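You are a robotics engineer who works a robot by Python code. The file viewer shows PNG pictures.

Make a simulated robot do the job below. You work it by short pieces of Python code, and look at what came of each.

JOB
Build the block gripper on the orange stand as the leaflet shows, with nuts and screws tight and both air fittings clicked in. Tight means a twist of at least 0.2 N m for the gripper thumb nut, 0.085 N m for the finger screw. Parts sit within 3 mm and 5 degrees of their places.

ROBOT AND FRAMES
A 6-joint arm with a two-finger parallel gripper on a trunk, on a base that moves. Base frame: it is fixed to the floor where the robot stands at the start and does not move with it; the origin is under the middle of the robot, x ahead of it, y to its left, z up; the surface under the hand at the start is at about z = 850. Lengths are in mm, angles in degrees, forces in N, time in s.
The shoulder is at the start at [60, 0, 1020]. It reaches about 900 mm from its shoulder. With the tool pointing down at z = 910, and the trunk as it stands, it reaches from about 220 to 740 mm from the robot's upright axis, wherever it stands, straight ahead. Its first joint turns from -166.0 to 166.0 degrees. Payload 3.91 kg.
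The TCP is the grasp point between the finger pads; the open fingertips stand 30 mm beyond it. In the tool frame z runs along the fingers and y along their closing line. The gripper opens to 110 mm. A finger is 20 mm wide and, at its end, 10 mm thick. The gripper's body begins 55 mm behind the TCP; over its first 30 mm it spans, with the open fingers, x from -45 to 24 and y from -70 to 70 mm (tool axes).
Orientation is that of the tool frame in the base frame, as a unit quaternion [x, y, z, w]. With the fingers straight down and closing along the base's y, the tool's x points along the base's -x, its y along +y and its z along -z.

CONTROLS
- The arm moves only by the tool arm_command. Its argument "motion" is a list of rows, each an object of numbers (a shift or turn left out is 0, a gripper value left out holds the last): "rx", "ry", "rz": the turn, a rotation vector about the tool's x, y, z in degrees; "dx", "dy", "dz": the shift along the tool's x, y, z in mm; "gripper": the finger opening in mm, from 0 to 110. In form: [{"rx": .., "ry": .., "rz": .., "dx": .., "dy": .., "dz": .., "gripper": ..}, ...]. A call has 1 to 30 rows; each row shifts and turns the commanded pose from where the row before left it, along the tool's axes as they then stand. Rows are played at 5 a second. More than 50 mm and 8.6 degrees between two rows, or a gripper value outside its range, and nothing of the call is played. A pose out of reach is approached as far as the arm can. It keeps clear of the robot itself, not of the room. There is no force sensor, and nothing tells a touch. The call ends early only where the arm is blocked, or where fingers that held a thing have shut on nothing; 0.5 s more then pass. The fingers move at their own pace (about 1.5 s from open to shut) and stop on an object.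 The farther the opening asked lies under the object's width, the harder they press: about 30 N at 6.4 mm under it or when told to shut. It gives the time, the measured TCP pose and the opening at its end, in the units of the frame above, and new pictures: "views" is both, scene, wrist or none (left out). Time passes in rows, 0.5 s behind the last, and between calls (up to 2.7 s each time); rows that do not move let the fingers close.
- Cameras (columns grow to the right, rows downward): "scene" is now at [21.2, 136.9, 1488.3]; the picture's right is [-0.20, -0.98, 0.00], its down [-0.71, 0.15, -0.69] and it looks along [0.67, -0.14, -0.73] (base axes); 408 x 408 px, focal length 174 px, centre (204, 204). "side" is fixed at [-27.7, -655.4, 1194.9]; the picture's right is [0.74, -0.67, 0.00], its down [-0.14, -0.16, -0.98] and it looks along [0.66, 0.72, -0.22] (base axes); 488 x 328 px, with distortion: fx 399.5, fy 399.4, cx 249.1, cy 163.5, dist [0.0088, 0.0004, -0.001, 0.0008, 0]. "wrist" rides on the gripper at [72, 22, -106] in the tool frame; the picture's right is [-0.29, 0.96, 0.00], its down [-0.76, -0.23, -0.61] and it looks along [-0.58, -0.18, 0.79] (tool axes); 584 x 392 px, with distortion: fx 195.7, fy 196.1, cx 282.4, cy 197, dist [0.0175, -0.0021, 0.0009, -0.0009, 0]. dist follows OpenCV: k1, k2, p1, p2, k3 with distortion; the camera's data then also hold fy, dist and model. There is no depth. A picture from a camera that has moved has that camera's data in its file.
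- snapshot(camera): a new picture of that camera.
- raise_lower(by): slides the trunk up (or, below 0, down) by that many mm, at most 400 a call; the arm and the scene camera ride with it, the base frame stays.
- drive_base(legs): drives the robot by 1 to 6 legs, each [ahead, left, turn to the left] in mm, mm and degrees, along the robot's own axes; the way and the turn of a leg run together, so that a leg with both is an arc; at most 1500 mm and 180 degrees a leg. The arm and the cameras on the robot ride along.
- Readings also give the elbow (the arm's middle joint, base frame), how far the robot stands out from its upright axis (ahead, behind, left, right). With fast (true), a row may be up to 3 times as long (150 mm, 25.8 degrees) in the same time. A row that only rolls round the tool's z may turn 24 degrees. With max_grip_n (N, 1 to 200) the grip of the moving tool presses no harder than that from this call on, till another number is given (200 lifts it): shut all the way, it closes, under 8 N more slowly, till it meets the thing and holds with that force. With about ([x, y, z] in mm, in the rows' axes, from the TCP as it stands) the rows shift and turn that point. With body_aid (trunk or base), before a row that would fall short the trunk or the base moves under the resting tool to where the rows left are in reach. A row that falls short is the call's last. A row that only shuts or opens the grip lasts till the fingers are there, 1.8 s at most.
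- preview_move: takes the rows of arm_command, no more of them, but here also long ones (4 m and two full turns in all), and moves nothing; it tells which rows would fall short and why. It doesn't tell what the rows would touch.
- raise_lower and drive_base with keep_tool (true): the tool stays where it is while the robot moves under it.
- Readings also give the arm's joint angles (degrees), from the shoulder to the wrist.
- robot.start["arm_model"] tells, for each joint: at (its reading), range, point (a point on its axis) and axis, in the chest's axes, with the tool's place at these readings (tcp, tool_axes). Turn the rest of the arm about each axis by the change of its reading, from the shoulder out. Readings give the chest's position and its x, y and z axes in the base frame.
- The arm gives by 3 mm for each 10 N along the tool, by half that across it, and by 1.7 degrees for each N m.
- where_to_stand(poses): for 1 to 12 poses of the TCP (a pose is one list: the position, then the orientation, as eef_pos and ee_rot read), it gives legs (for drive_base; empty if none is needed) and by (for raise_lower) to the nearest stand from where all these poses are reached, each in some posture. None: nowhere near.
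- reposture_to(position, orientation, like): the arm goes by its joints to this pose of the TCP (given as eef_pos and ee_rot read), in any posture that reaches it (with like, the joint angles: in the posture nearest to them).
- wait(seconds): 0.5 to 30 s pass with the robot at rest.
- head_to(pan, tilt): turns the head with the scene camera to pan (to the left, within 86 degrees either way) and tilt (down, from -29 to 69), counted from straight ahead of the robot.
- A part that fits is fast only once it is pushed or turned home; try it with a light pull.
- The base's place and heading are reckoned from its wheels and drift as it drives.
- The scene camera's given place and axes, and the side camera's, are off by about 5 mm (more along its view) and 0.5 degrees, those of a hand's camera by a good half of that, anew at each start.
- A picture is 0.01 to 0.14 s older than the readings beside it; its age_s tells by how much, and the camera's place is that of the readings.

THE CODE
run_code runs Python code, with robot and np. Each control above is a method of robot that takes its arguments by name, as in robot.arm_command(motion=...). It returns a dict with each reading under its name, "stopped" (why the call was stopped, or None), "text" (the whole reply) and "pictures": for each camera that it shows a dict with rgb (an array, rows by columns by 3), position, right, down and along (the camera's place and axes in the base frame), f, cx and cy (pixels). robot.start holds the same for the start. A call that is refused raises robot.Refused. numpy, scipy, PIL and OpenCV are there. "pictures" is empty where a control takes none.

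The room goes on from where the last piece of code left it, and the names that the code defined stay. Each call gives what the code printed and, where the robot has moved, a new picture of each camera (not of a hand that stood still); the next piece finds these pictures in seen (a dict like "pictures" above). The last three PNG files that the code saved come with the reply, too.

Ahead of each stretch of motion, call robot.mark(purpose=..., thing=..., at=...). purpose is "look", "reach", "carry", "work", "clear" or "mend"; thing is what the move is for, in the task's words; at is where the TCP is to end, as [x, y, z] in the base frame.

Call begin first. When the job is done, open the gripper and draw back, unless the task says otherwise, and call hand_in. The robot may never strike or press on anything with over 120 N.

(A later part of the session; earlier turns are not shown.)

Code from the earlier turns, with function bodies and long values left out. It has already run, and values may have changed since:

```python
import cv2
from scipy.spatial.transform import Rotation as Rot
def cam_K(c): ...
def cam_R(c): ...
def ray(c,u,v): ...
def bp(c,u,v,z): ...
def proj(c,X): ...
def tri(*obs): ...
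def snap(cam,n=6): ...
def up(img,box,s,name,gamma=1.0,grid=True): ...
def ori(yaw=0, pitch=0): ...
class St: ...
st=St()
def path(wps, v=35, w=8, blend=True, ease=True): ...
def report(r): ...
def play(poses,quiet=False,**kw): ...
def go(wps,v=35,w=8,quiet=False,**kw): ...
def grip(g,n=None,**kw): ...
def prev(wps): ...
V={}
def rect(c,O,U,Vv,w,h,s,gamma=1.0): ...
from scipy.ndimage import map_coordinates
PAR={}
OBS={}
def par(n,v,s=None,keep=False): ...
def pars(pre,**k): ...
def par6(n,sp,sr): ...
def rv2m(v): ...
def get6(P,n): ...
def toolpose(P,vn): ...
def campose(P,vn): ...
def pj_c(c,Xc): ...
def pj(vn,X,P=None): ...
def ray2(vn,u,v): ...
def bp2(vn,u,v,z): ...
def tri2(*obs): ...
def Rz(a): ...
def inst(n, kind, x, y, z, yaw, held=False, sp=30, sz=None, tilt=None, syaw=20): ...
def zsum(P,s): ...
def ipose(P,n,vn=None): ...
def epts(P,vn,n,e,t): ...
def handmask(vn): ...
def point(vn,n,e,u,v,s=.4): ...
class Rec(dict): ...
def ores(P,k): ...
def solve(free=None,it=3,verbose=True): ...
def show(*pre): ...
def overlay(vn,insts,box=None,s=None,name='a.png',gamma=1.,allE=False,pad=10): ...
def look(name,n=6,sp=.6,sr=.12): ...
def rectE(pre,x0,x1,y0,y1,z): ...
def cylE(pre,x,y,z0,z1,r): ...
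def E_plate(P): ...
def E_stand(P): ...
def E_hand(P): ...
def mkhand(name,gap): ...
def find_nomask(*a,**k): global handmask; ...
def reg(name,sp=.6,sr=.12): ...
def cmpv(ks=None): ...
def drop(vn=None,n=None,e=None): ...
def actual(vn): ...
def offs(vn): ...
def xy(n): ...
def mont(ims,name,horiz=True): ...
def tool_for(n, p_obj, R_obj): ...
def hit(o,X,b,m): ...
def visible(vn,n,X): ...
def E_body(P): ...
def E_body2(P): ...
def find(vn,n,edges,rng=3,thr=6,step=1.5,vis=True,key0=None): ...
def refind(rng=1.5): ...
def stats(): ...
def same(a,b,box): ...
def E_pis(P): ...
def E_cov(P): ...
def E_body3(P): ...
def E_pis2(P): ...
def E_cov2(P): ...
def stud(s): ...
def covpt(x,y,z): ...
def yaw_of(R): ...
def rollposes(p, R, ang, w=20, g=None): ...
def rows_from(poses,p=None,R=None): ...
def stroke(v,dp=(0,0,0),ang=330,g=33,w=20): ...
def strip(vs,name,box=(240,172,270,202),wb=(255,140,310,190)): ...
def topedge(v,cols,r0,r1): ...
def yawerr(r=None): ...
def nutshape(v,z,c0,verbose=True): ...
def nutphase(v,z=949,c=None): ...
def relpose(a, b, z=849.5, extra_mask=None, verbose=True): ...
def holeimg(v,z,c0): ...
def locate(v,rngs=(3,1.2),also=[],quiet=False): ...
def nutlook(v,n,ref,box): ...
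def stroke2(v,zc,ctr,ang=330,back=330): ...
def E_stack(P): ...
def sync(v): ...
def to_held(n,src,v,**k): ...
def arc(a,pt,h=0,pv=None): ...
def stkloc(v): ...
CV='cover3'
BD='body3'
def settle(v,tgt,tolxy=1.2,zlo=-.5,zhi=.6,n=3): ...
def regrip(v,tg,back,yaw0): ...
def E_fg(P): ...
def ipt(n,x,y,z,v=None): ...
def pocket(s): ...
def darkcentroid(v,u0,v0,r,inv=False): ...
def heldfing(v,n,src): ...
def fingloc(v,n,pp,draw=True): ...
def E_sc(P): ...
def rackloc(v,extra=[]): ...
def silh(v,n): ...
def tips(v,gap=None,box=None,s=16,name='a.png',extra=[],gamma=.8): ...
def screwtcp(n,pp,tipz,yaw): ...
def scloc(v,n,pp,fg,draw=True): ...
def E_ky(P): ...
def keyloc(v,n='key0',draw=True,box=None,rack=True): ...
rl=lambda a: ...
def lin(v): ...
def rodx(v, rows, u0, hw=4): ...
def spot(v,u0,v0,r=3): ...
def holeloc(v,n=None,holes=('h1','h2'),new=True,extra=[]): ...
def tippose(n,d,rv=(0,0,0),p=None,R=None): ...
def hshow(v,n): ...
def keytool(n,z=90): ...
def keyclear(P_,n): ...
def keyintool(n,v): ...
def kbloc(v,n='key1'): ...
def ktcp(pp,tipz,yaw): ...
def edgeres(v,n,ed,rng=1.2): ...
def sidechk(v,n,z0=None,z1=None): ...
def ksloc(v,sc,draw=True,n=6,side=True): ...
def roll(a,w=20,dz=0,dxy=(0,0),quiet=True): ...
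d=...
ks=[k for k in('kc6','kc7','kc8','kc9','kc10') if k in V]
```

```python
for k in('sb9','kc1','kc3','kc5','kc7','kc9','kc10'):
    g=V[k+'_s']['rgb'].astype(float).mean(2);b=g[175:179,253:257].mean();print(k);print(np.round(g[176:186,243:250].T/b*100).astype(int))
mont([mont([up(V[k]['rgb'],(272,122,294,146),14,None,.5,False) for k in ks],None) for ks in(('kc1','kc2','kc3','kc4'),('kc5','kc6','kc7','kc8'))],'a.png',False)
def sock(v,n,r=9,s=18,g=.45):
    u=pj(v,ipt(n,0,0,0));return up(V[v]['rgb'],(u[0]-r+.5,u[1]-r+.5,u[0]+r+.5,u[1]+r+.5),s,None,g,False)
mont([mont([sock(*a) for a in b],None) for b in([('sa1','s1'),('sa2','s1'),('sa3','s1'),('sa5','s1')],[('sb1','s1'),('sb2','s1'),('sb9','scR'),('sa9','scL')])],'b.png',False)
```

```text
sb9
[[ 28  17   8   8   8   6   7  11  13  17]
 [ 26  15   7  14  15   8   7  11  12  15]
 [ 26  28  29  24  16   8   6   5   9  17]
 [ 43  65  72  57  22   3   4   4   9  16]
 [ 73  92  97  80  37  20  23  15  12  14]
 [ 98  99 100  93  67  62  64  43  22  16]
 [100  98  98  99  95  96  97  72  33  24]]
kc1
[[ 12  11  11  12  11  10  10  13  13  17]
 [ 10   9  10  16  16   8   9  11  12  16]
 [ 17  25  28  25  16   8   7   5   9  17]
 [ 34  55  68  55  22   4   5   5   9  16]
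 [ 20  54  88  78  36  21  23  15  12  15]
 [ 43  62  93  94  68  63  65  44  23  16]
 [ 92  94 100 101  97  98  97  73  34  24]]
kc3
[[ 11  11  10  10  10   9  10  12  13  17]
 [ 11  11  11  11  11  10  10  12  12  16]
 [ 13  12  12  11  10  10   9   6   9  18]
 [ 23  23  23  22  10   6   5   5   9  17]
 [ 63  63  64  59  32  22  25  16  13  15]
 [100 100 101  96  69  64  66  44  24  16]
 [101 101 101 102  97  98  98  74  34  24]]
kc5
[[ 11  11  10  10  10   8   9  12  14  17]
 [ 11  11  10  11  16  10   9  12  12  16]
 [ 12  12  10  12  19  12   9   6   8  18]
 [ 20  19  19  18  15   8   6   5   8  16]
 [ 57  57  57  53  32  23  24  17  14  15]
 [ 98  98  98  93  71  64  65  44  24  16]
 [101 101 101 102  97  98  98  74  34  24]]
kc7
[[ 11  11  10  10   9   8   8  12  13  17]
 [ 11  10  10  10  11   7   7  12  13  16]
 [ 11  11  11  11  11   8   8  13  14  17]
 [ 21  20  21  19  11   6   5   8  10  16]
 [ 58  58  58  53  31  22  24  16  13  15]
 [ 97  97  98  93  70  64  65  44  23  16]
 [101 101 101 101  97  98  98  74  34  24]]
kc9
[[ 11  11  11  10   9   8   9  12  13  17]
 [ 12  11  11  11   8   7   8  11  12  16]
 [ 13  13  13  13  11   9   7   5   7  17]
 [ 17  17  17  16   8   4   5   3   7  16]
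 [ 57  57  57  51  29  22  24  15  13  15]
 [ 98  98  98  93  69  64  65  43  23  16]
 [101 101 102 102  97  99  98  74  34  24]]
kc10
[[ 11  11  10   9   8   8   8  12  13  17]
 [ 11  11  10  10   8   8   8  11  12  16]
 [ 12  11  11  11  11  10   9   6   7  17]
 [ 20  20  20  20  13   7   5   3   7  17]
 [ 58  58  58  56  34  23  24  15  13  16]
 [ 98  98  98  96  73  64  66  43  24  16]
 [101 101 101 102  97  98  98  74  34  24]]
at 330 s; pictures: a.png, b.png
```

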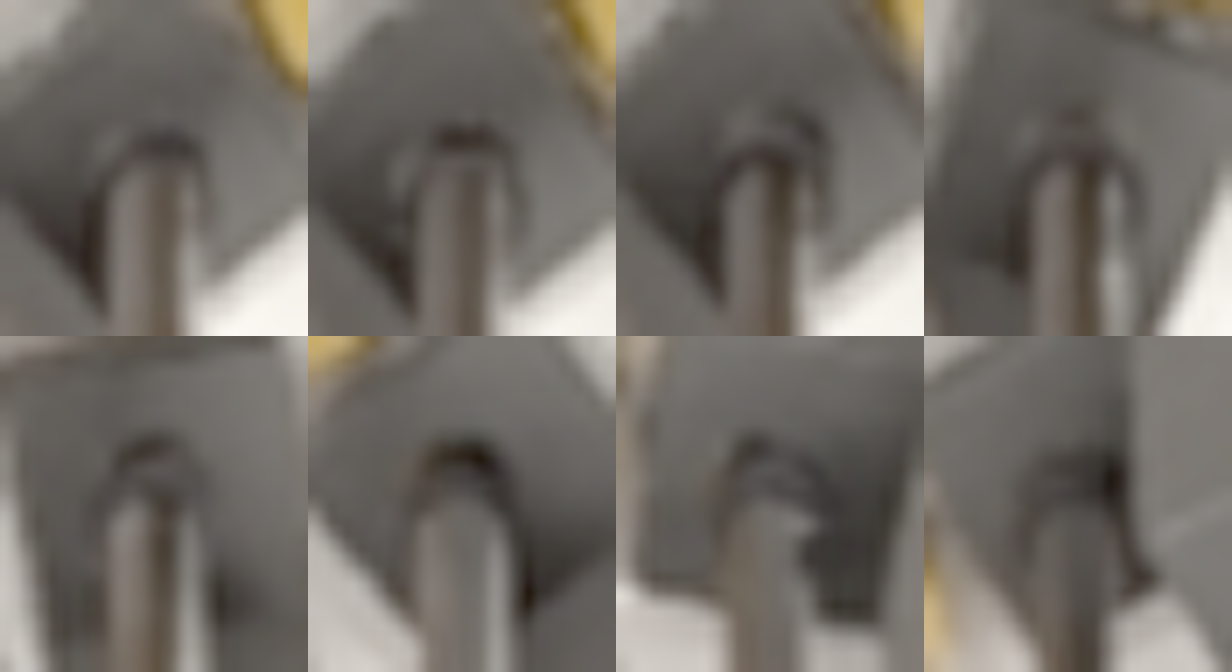

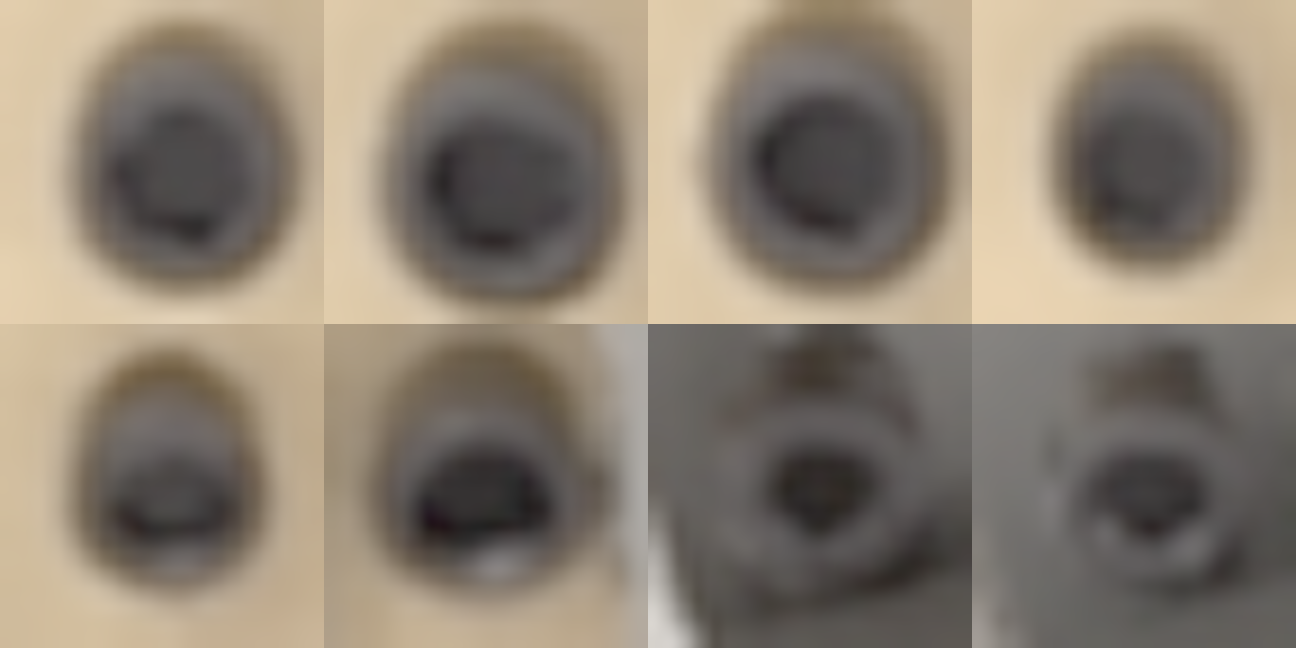

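```python
roll(8,8,dz=-.7,dxy=(1.3,-.15));d=ksloc('kc11','scR')
if d[2]>-1.5:
    roll(32,8);d=ksloc('kc12','scR')
ks=[k for k in('kc3','kc4','kc9','kc11','kc12') if k in V]
for v in ks: print(v,V[v]['tp']-V[v]['cmdp'],V[v]['cp']-V[v]['cmdp'],V[v]['J'])
mont([up(V[k+'_s']['rgb'],(232,130,262,195),10,None,.7) for k in ks],'b.png')
```

```text
kc11 tip-head [ 0.04  0.45 -0.29] axis [-0.07  0.01] offs [ 1.41 -0.65  2.51] gap 4.6
  side px 0.3 0.3 mean 0.3
kc12 tip-head [ 0.03  0.54 -0.48] axis [-0.79  0.12] offs [ 0.42 -0.76  2.32] gap 4.6
  side px 0.2 0.5 mean 0.35
kc3 [ 2.9  -1.32  2.22] [ 1.86 -2.77  3.15] [-6.7, 7.5, 0.0, 97.8, -0.1, 74.5, -153.0]
kc4 [ 2.6  -0.92  2.12] [ 1.75 -1.3   1.65] [-6.9, 7.3, 0.0, 97.9, -0.4, 74.4, -123.0]
kc9 [ 2.3  -1.72  1.72] [ 1.34 -1.33  1.34] [-6.8, 7.2, 0.0, 98.2, -0.1, 74.1, 56.8]
kc11 [ 1.1  -0.37  2.12] [1.95 0.08 2.21] [-6.7, 7.7, 0.0, 97.6, 0.1, 74.6, 104.8]
kc12 [ 1.8  -0.47  2.62] [-0.26 -1.09  1.99] [-6.9, 7.3, 0.0, 98.1, -0.1, 74.0, 137.1]
at 333 s; pictures: scene, wrist, side, a.png, b.png
```

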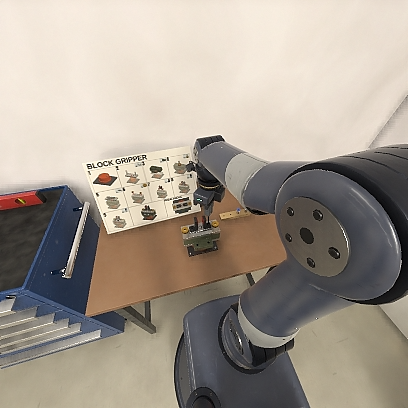

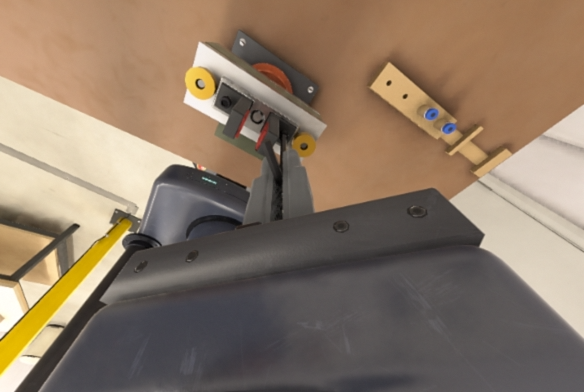

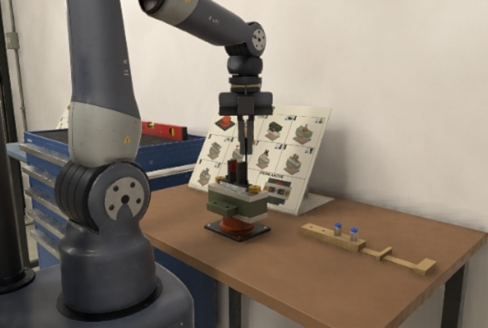

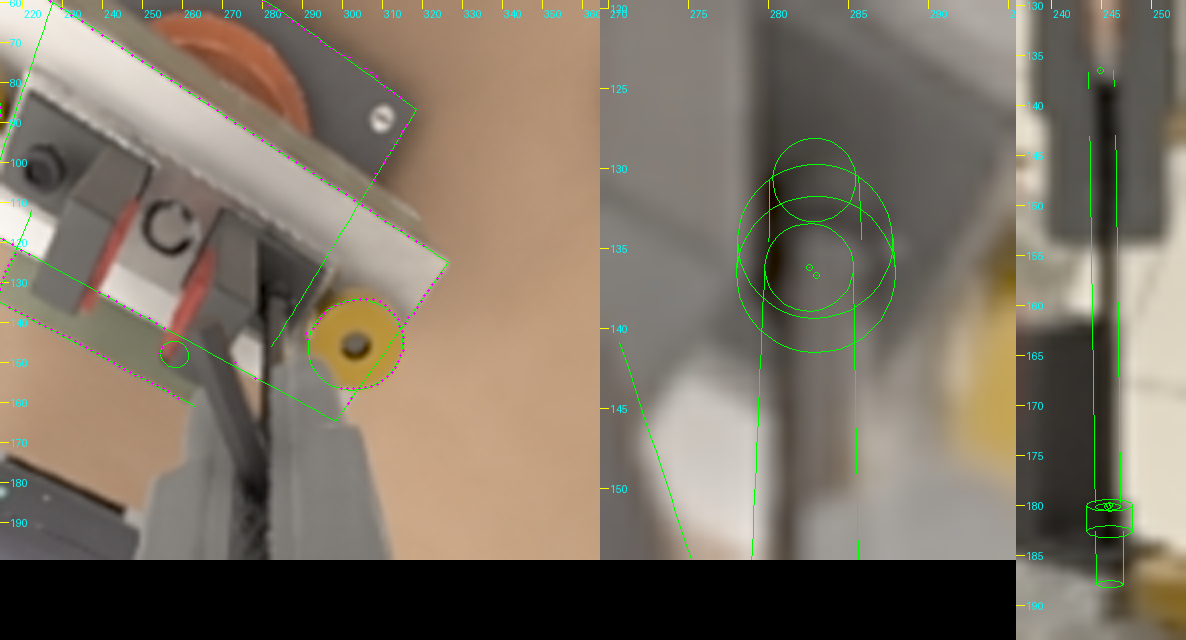

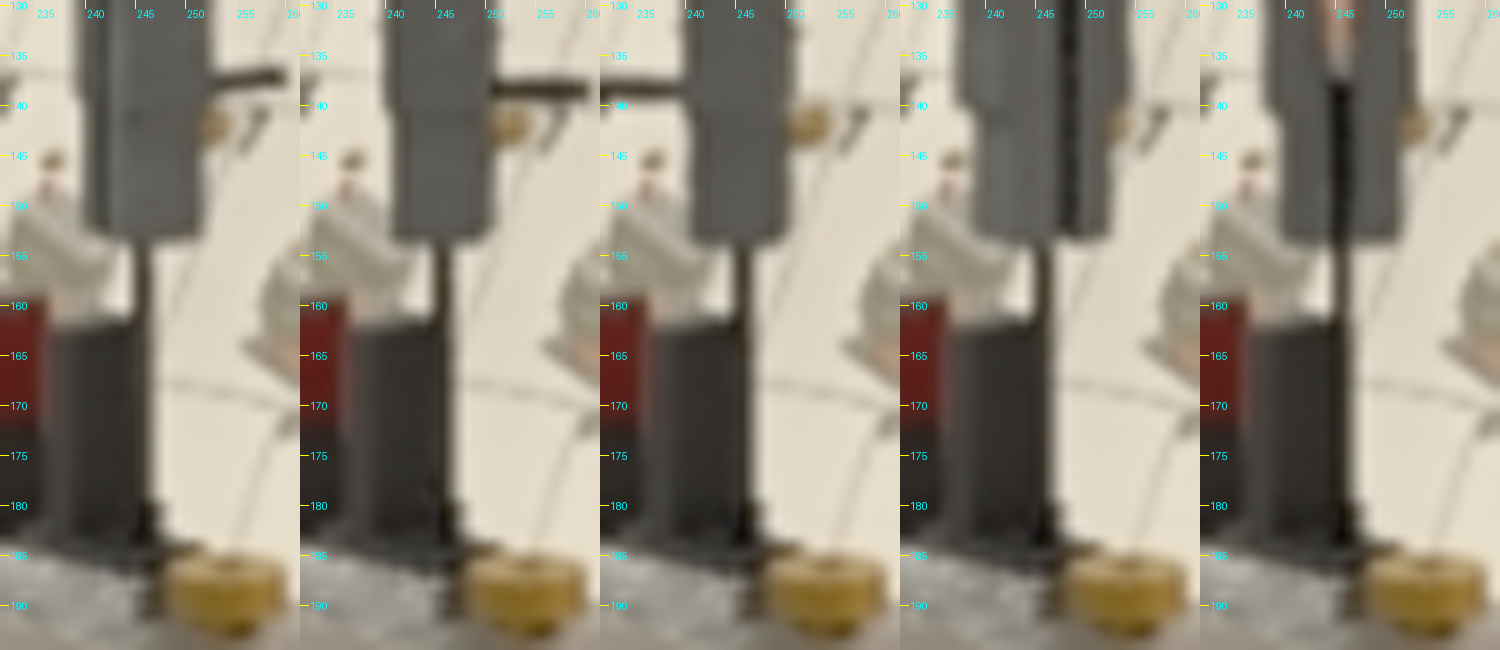

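```python
roll(28,14);d=ksloc('kc13','scR',draw=False);TOT={'scR':318,'scL':0}
def rollback(a,lift):
    p1=st.p+[0,0,lift];P_=[(st.p+[0,0,lift*.6],st.R,None),(p1,st.R,None)]+rollposes(p1,st.R,-a,23)
    play(P_,quiet=True)
rollback(330,7.5)
d=ksloc('kd1','scR');print(V['kd1']['J'])
for k in('kc1','kd1'):
    g=V[k+'_s']['rgb'].astype(float).mean(2);b=g[175:179,253:257].mean();print(k);print(np.round(g[176:186,243:250].T/b*100).astype(int))
```

```text
kc13 tip-head [ 0.31  0.28 -0.56] axis [-0.66 -0.04] offs [ 0.85 -1.61  2.24] gap 4.6
  side px 0.3 0.3 mean 0.3
kd1 tip-head [-0.56  1.39  5.03] axis [-0.19 -0.05] offs [ 0.48 -0.82  0.33] gap 4.6
  side px 0.1 0.6 mean 0.35
[-6.7, 7.2, 0.0, 97.2, 0.1, 75.4, -165.0]
kc1
[[ 12  11  11  12  11  10  10  13  13  17]
 [ 10   9  10  16  16   8   9  11  12  16]
 [ 17  25  28  25  16   8   7   5   9  17]
 [ 34  55  68  55  22   4   5   5   9  16]
 [ 20  54  88  78  36  21  23  15  12  15]
 [ 43  62  93  94  68  63  65  44  23  16]
 [ 92  94 100 101  97  98  97  73  34  24]]
kd1
[[ 10  11  10   9   9   9   9  12  13  17]
 [  9   8   7   7   7   8   8  10  11  16]
 [  9  12  26  33  13   7   7   5   7  17]
 [ 46  50  70  79  34   4   5   3   7  17]
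 [ 95  95 100  96  45  21  23  16  13  15]
 [100 101 101  99  70  63  65  44  24  16]
 [ 99  99 100 100  96  98  98  74  34  24]]
at 338 s; pictures: scene, wrist, side, a.png
```

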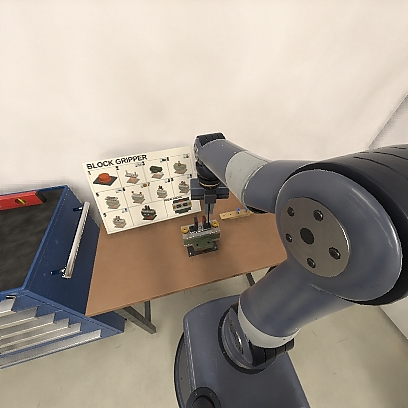

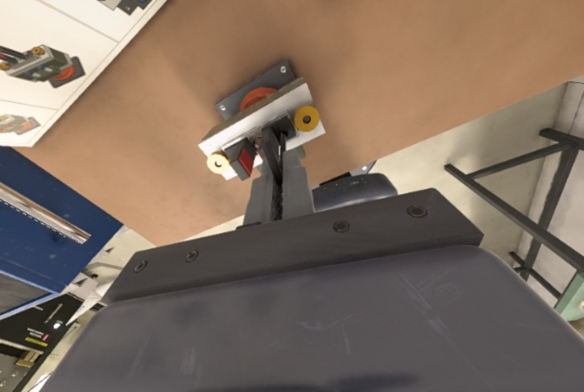

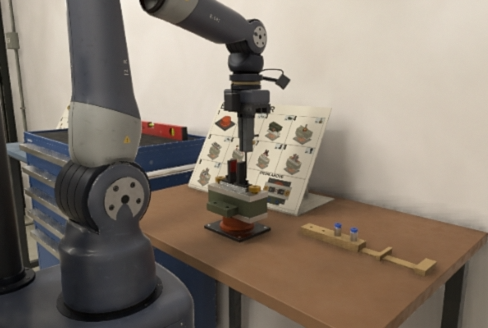

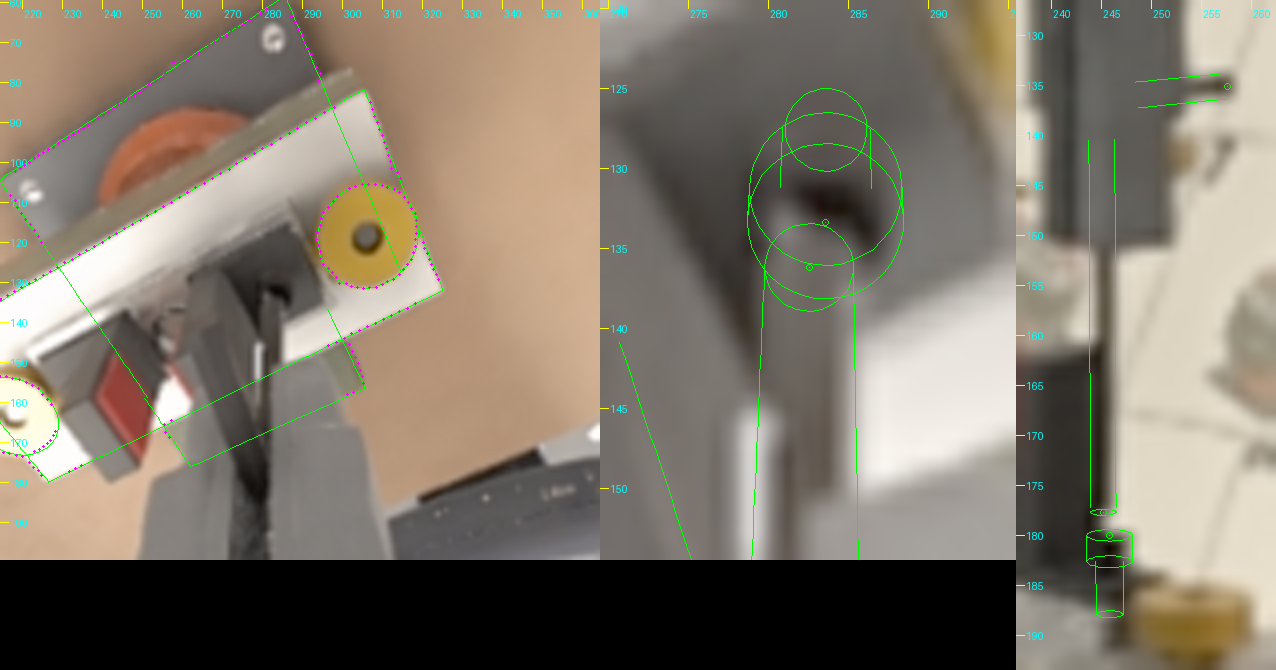

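```python
AIM=np.array([-.25,.05])
play([(st.p+[.25,-1.05,-3.6],st.R,None)],quiet=True)
d=ksloc('kd2','scR');e=AIM-d[:2]
if np.linalg.norm(e)<1.2:
    p0=st.p+[*(e*.75),0]
    play([(p0+[0,0,-.3],st.R,None),(p0+[0,0,-d[2]-2.3],st.R,None)],quiet=True)
    d=ksloc('kd3','scR')
```

```text
kd2 tip-head [-0.76  0.69  1.46] axis [-0.19 -0.06] offs [ 0.03 -0.49  0.36] gap 4.6
  side px 0.0 0.5 mean 0.25
kd3 tip-head [ 0.29  0.31 -1.19] axis [-0.55 -0.01] offs [ 0.13 -0.32  1.47] gap 4.6
  side px 0.4 0.4 mean 0.4
at 339 s; pictures: scene, wrist, side, a.png
```

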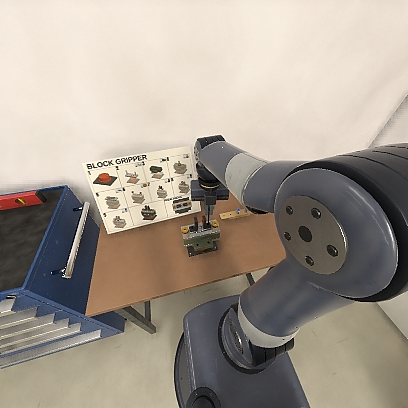

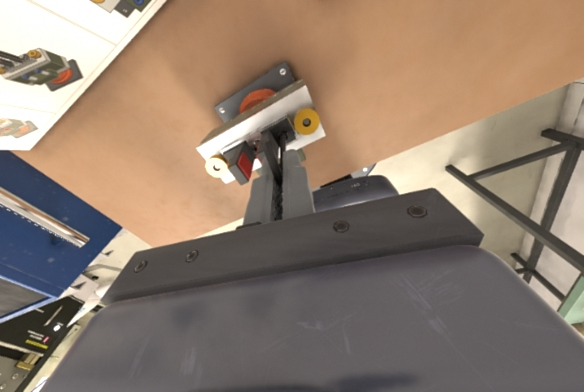

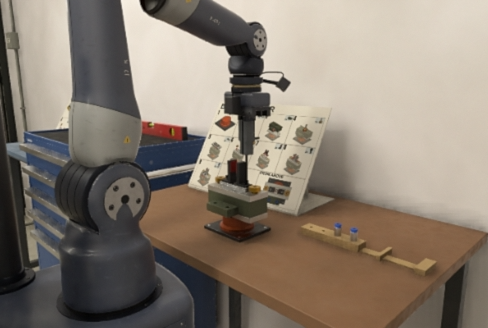

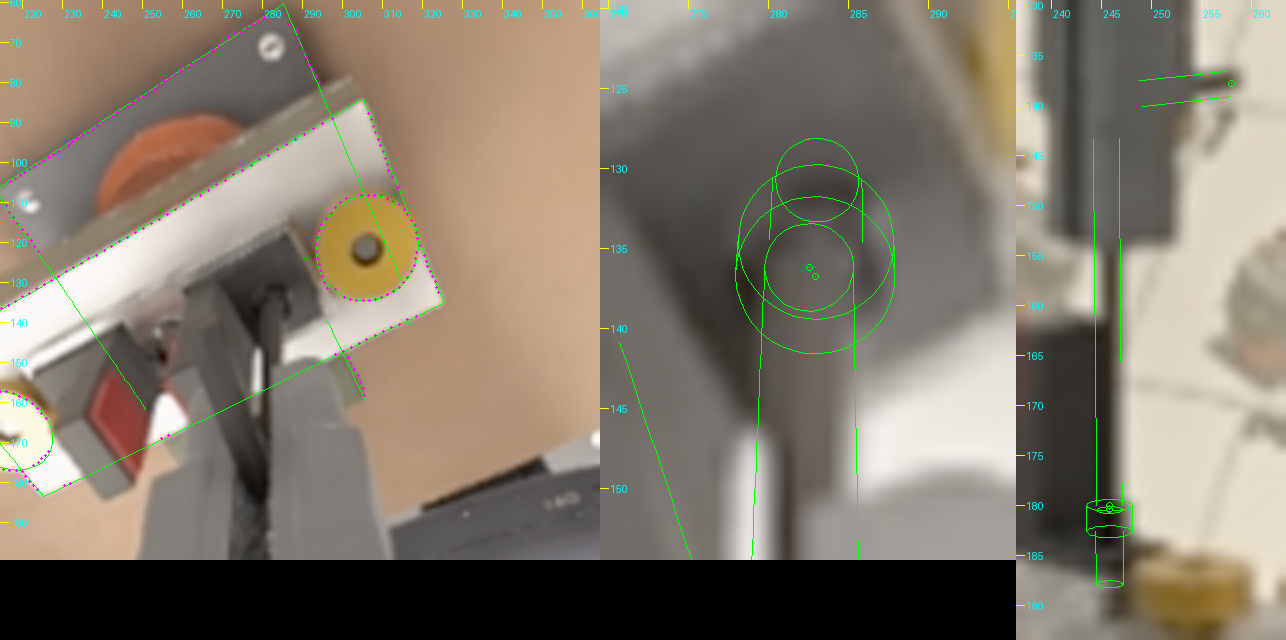

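```python
roll(45,12,dz=-1.3,dxy=(0,0));d=ksloc('kd4','scR');TOT['scR']+=45;print(V['kd4']['tp'][2],V['kd4']['cp'][2])
```

```text
kd4 tip-head [ 0.56 -0.29 -0.18] axis [-0.39  0.18] offs [ 0.12 -0.76  3.79] gap 4.6
  side px 0.1 0.0 mean 0.05
1060.5 1061.5408220850404
at 340 s; pictures: scene, wrist, side, a.png
```

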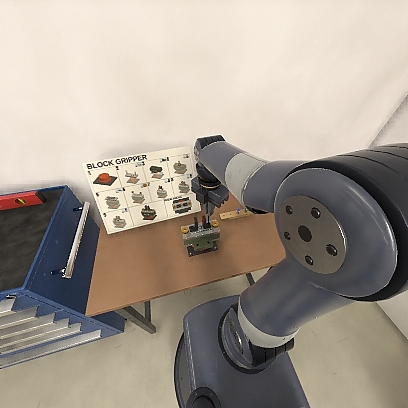

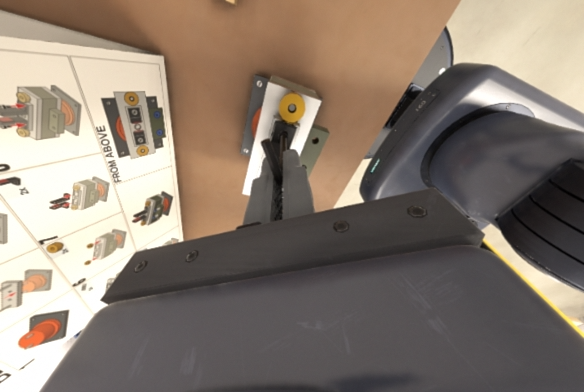

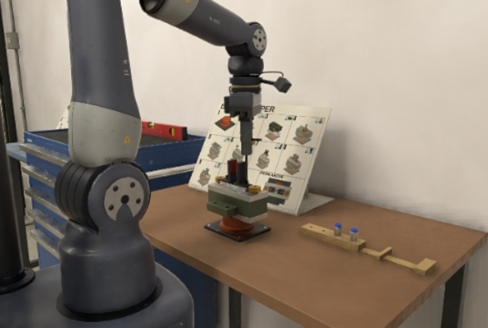

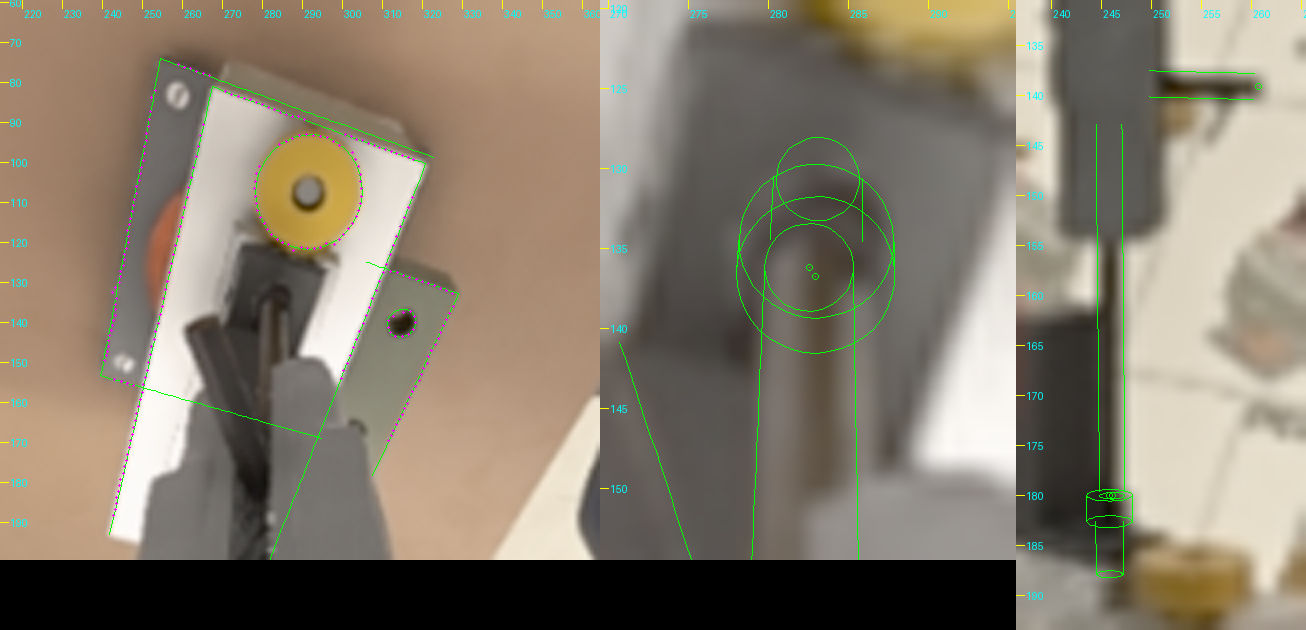

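```python
roll(285,20,dz=0);TOT['scR']+=285
d=ksloc('kd5','scR',draw=False);print(V['kd5']['tp'][2],V['kd5']['cp'][2],V['kd5']['J'])
def twist(v,ref='kc2'):
    # shift of the short leg's end in the wrist picture against the held model, as degrees about the long leg
    out=[]
    for k in(v,ref):
        r=[]
        for e in('sl','sr'):
            find(k,'keyG',[(e,.62,.95)],1.5,vis=False,step=.7,key0=('tmp',));o=OBS.pop(('tmp',),None)
            r.append(np.nan if o is None else np.median((o['uv']-pj(k,epts(PAR,k,'keyG',e,o['t'])))[:,0]))
        out.append(r)
    return np.round(out[0],2)
for k in('kb5','kc2','kc5','kc8','kc10','kc13','kd4','kd5'): print(k,twist(k),Rot.from_matrix(V[k]['cR']@V[k]['cmdR'].T).as_rotvec(degrees=True)[2].round(2),(V[k]['tR']*Rot.from_matrix(V[k]['cmdR']).inv()).as_rotvec(degrees=True)[2].round(2),Rot.from_matrix(actual(k)[1]@V[k]['cmdR'].T).as_rotvec(degrees=True)[2].round(2))
lift=offs('kd5')[2]+(4 if d[2]>-3 else 7)
rollback(315,lift)
d=ksloc('ke1','scR');print(V['ke1']['J'])
def headpx(k,u0=243,v0=176):
    g=V[k+'_s']['rgb'].astype(float).mean(2);b=g[175:179,253:257].mean();print(k);print(np.round(g[v0:v0+10,u0:u0+7].T/b*100).astype(int))
headpx('ke1')
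```

```text
kd5 tip-head [ 0.14  0.07 -1.9 ] axis [-0.51 -0.18] offs [ 0.28 -0.51  2.06] gap 4.6
  side px 0.2 0.2 mean 0.2
1060.8 1059.0327212846423 [-6.5, 7.4, 0.0, 98.2, 0.1, 73.8, 164.5]
kb5 [-0.24  0.19] 0.15 0.27 0.11
kc2 [ 0.   -0.19] -0.16 -0.15 -0.14
kc5 [-0.28  0.38] 0.08 0.14 0.06
kc8 [-0.47 -0.19] -0.11 0.02 -0.11
kc10 [-0.47 -0.19] 0.1 0.24 0.23
kc13 [-0.33 -0.09] -0.09 -0.1 -0.12
kd4 [ 0.09 -0.09] -0.29 -0.13 -0.25
kd5 [-0.38 -0.09] 0.13 0.15 0.12
ke1 tip-head [ 0.42 -1.32  2.53] axis [0.   0.09] offs [ 0.97 -1.88  0.43] gap 4.6
  side px 0.0 0.4 mean 0.2
[-6.4, 7.6, 0.0, 97.3, -0.1, 75.2, -150.3]
ke1
[[ 12  12  11  11  11  10  10  12  14  17]
 [ 12  11  11  11  13  12   8   9  12  16]
 [ 11  10   9  11  11   9   7   6   8  18]
 [ 12  12  16  29  31  13   5   5   8  16]
 [ 42  44  48  64  64  33  21  15  14  15]
 [ 86  86  88  93  90  68  63  43  24  16]
 [100 100 100 101 101  98  97  74  34  24]]
at 348 s; pictures: scene, wrist, side, a.png
```

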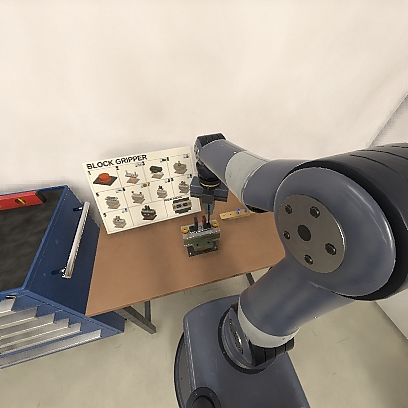

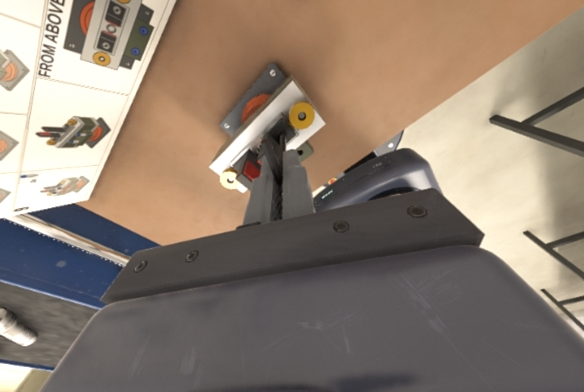

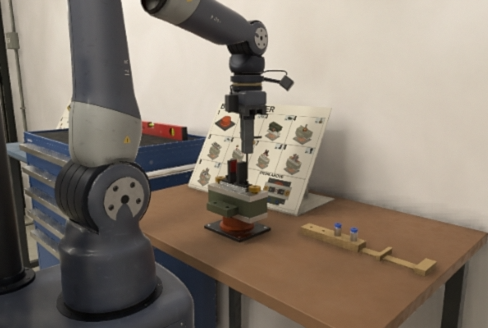

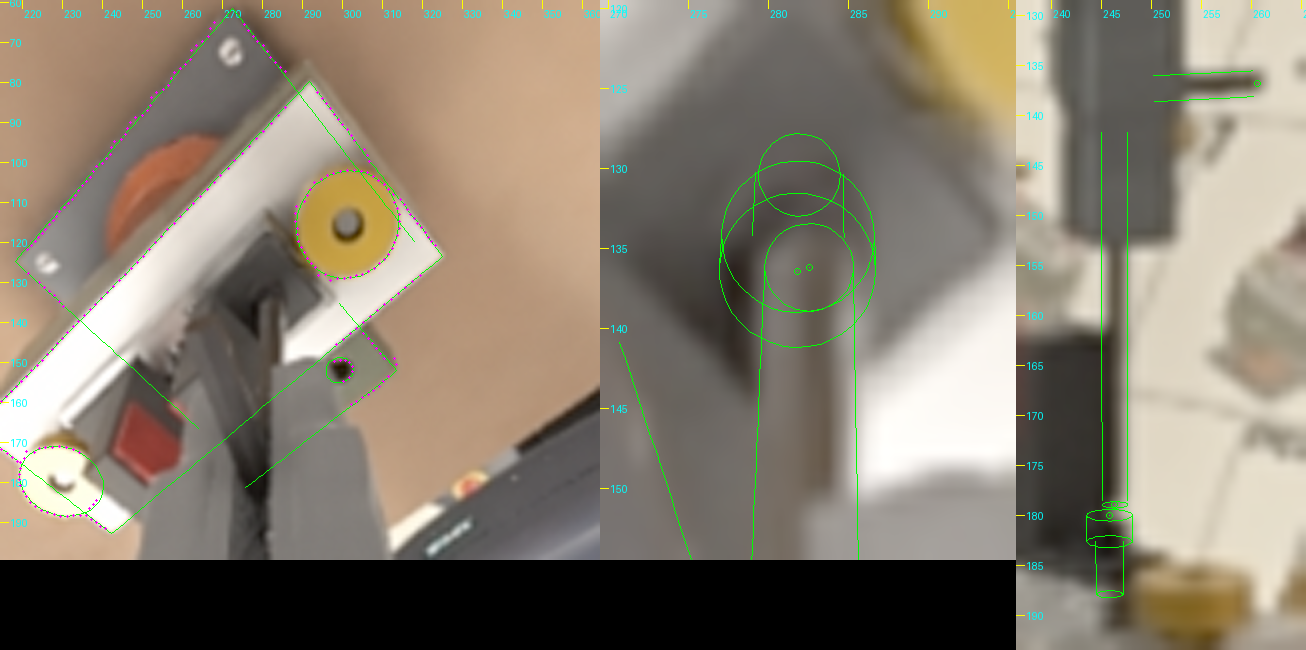

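```python
def insert(pre,sc,d,zc,press=2.2,aim=None):
    aim=AIM if aim is None else aim
    e=aim-d[:2]
    if np.linalg.norm(e)>.6:
        play([(st.p+[*(e*.85),zc+1.4-d[2]],st.R,None)],quiet=True);d=ksloc(pre+'a',sc,draw=False);e=aim-d[:2]
    if np.linalg.norm(e)>1.: 
        play([(st.p+[*(e*.7),0],st.R,None)],quiet=True);d=ksloc(pre+'a2',sc,draw=False);e=aim-d[:2]
    assert np.linalg.norm(e)<1.3
    p0=st.p+[*(e*.6),0];dz=zc-press-d[2]
    play([(p0+[0,0,dz*.3],st.R,None),(p0+[0,0,dz],st.R,None)],quiet=True)
    return ksloc(pre+'b',sc)
AIM=np.array([-.4,.1])
d=insert('ke2','scR',d,-1.5)
```

```text
ke2a tip-head [-0.41  0.3  -1.09] axis [-0.01  0.1 ] offs [ 0.82 -1.45 -0.55] gap 4.6
  side px 0.3 0.3 mean 0.3
ke2b tip-head [ 0.22 -0.12 -1.43] axis [-0.25  0.18] offs [ 1.07 -1.63  1.71] gap 4.6
  side px 0.2 0.1 mean 0.15
at 349 s; pictures: scene, wrist, side, a.png
```

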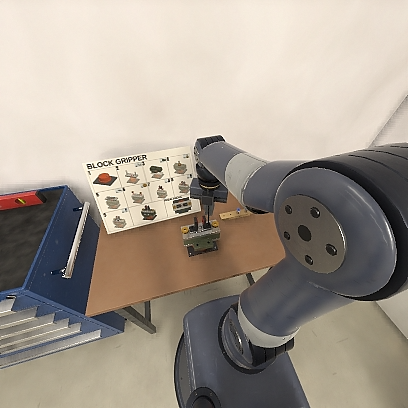

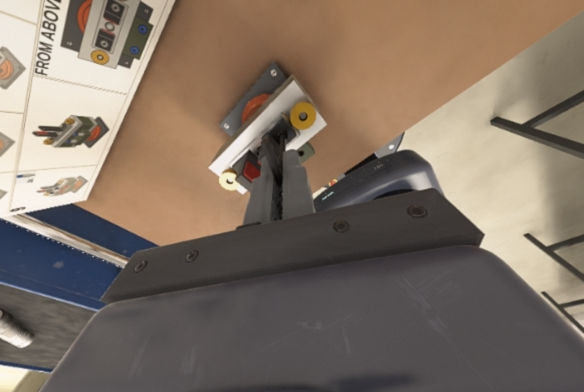

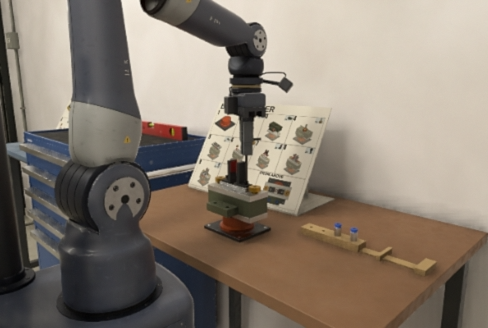

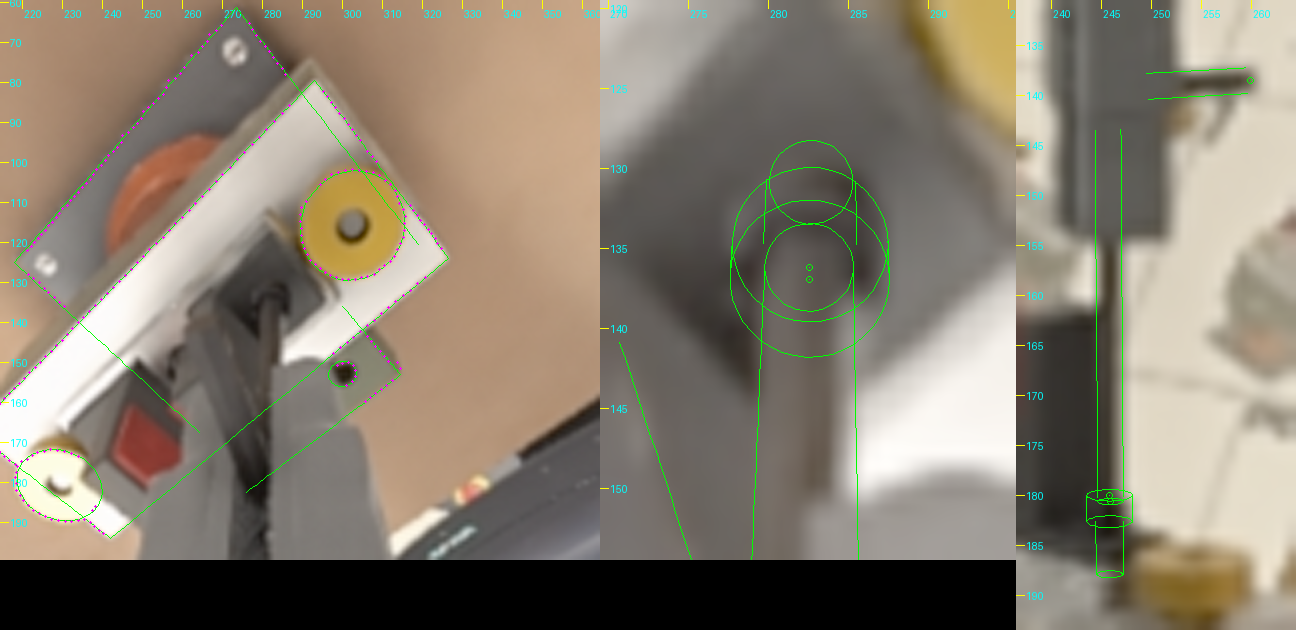

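```python
def twist(v,lo=-8,hi=45):
    img=cv2.GaussianBlur(V[v]['rgb'].astype(np.float32),(0,0),.5);y0=PAR['keyG.yaw'];A=np.arange(lo,hi,.1);Sc=[];t=np.linspace(.65,.97,10)
    for a in A:
        PAR['keyG.yaw']=y0+a;l,r=[pj(v,epts(PAR,v,'keyG',e,t)) for e in('sl','sr')];nr=(r-l)/np.linalg.norm(r-l,axis=1)[:,None];s=1
        for q in(l,r):
            I=[np.stack([map_coordinates(img[...,k],(q+o*nr)[:,::-1].T,order=1) for k in range(3)],1) for o in(-.8,.8)];s*=np.sqrt(np.linalg.norm(I[0]-I[1],axis=1)).mean()
        Sc.append(s)
    PAR['keyG.yaw']=y0;return round(A[np.argmax(Sc)],1)
def yaws(k):
    c=V[k];return np.round([Rot.from_matrix(R@c['cmdR'].T).as_rotvec(degrees=True)[2] for R in(c['cR'],c['tR'].as_matrix(),actual(k)[1])],2)
print([twist(k) for k in('kb5','kc2','kc4','kc5','kc6','kc7','kc8','kc9','kc10','kc12','kc13','kd4','kd5','ke2b')])
import io,contextlib
def chk(v,sc):
    with contextlib.redirect_stdout(io.StringIO()): d=ksloc(v,sc,draw=False,n=4,side=False)
    R=ipose(PAR,'keyG',v)[1];tw=twist(v);print(v,'tot',TOT[sc],'J7',V[v]['J'][6],'tip',d,'tilt',np.degrees(R[:2,2]),'press',offs(v)[2].round(1),'gap',V[v]['gap'],'twist',tw,'yaw',yaws(v));return d,tw
def kshow(v,sc): mont([overlay(v,['keyG',sc,CV,BD,'nutR3','nutL','stand'],box=[215,60,365,200],s=4,name=None,gamma=.7),overlay(v,['keyG',sc],box=[250,120,300,180],s=10,name=None,allE=True,gamma=.5),overlay(v+'_s',['keyG',sc],s=10,name=None,allE=True,gamma=.7,pad=6)],'a.png')
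def steps(pre,sc,a=22,nmax=20,dz=-.06,zdrop=None):
    z0=None
    for i in range(nmax):
        b=min(a,169-st.last['joint angles'][6])
        if b<5: break
        roll(b,23,dz=dz);TOT[sc]+=b;v=pre+'_%d'%i;d,tw=chk(v,sc)
        if tw>1.5 or V[v]['gap']>5.2 or (zdrop is not None and d[2]<zdrop): break
    kshow(v,sc);return v,d,tw
roll(100,20,dz=-.6);TOT['scR']+=100;d,tw=chk('ke3','scR')
assert tw<1.5
roll(100,20,dz=-.3);TOT['scR']+=100;d,tw=chk('ke4','scR')
assert tw<1.5
v,d,tw=steps('ke5','scR')
```

```text
[np.float64(0.1), np.float64(21.8), np.float64(-0.3), np.float64(-0.1), np.float64(0.2), np.float64(0.3), np.float64(0.5), np.float64(0.8), np.float64(0.5), np.float64(0.2), np.float64(6.8), np.float64(11.9), np.float64(7.1), np.float64(23.3)]
ke3 tot 748 J7 -49.7 tip [ 0.22 -0.05 -4.45] tilt [-0.16  0.21] press -0.7 gap 4.6 twist 0.3 yaw [-0.37 -0.28 -0.33]
ke4 tot 848 J7 49.6 tip [-0.02  0.04 -4.37] tilt [-0.04 -0.18] press -0.3 gap 4.6 twist 0.4 yaw [-0.01 -0.07  0.08]
ke5_0 tot 870 J7 71.3 tip [-0.17  0.05 -4.25] tilt [-0.13 -0.32] press -0.1 gap 4.6 twist 0.6 yaw [0.18 0.07 0.3 ]
ke5_1 tot 892 J7 93.5 tip [-0.07  0.08 -3.98] tilt [-0.33 -0.13] press 0.2 gap 4.6 twist 0.5 yaw [0.07 0.08 0.23]
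ke5_2 tot 914 J7 115.7 tip [ 0.04  0.17 -4.17] tilt [-0.17 -0.15] press 0.1 gap 4.6 twist 0.6 yaw [-0.28 -0.06 -0.2 ]
ke5_3 tot 936 J7 137.4 tip [ 0.22 -0.03 -3.97] tilt [-0.21 -0.17] press 0.3 gap 4.6 twist -5.1 yaw [-0.03 -0.07  0.03]
ke5_4 tot 958 J7 159.6 tip [ 0.29 -0.2  -4.27] tilt [-0.18 -0.04] press 0.1 gap 4.6 twist 0.7 yaw [-0.04 -0.04 -0.01]
ke5_5 tot 967.4 J7 168.7 tip [ 0.14 -0.12 -4.64] tilt [-0.14 -0.27] press -0.2 gap 4.6 twist 7.7 yaw [0.   0.01 0.04]
at 356 s; pictures: scene, wrist, side, a.png
```

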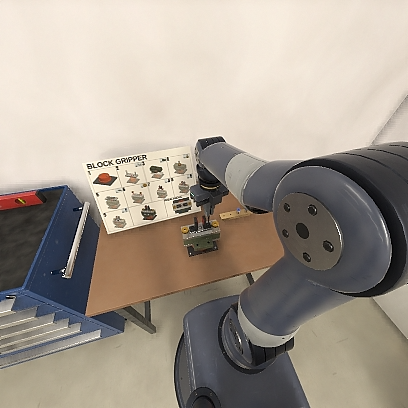

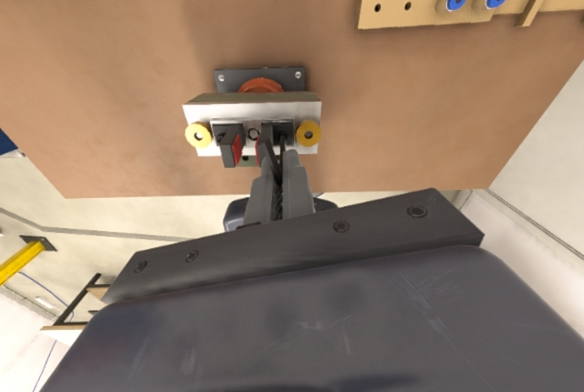

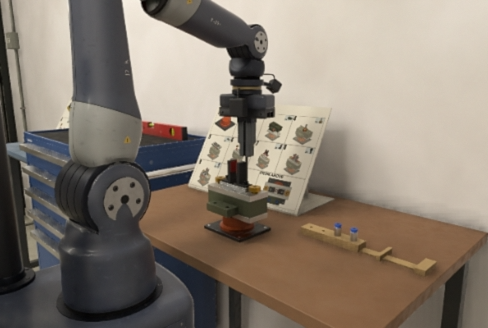

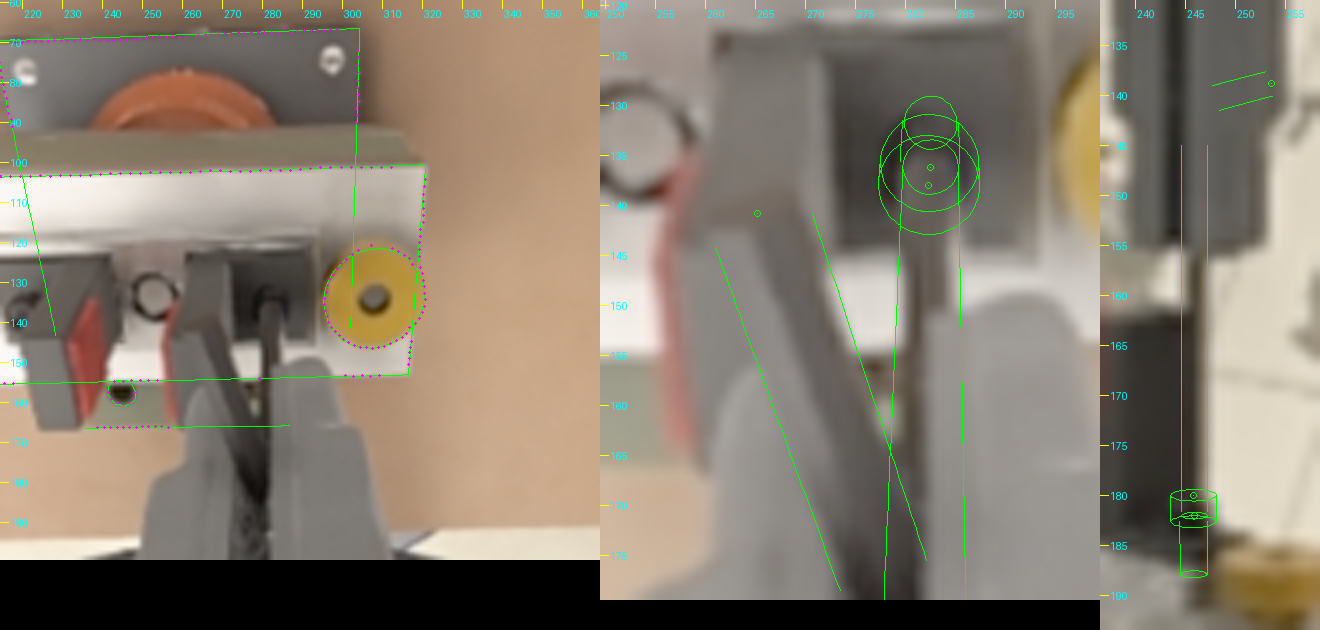

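```python
def twist(v,lo=-4,hi=None):
    hi=hi or (4.5 if V[v]['gap']<5.2 else 40)
    img=cv2.GaussianBlur(V[v]['rgb'].astype(np.float32),(0,0),.5);y0=PAR['keyG.yaw'];A=np.arange(lo,hi,.1);Sc=[]
    for a in A:
        PAR['keyG.yaw']=y0+a;s=0
        for e,t,sg in(('sl',np.linspace(.25,.97,22),-1),('sr',np.linspace(.45,.97,16),1)):
            q=pj(v,epts(PAR,v,'keyG',e,t));d=q[0]-q[-1];d/=np.linalg.norm(d);nr=np.array([d[1],-d[0]]);c=pj(v,ipt('keyG',20,0,PAR['ky.L'],v));nr*=np.sign((q.mean(0)-c)@nr)
            I=[np.stack([map_coordinates(img[...,k],(q+o*nr)[:,::-1].T,order=1) for k in range(3)],1) for o in(-.8,.8)];s+=np.sqrt(np.clip((I[1]-I[0]).max(1),0,40)).sum()
        Sc.append(s)
    PAR['keyG.yaw']=y0;return float(round(A[np.argmax(Sc)],1))
print([twist(k) for k in('kb5','kc2','kc4','kc5','kc6','kc7','kc8','kc9','kc10','kc12','kc13','kd4','kd5','ke2b','ke5_3','ke5_5')])
rollback(303,6.)
d=ksloc('kf1','scR',draw=False)
AIM=np.array([-.05,.05])
d=insert('kf2','scR',d,-2.3,press=3.)
```

```text
[0.1, 1.6, 1.3, 0.3, 0.5, 0.8, 0.7, 1.1, 1.1, 0.9, 1.1, 1.6, 0.9, -4.0, 0.9, 1.2]
kf1 tip-head [-1.8   0.6   0.09] axis [0.01 0.12] offs [-0.75 -1.05 -1.51] gap 4.6
  side px 0.2 0.0 mean 0.1
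kf2a tip-head [0.21 0.31 0.76] axis [-0.01  0.19] offs [-0.25 -0.77  0.15] gap 4.6
  side px 0.3 0.2 mean 0.25
kf2b tip-head [ 0.07 -0.27 -4.92] axis [-0.01 -0.05] offs [-0.24 -1.57  0.53] gap 4.6
  side px 0.1 0.0 mean 0.05
at 361 s; pictures: scene, wrist, side, a.png
```

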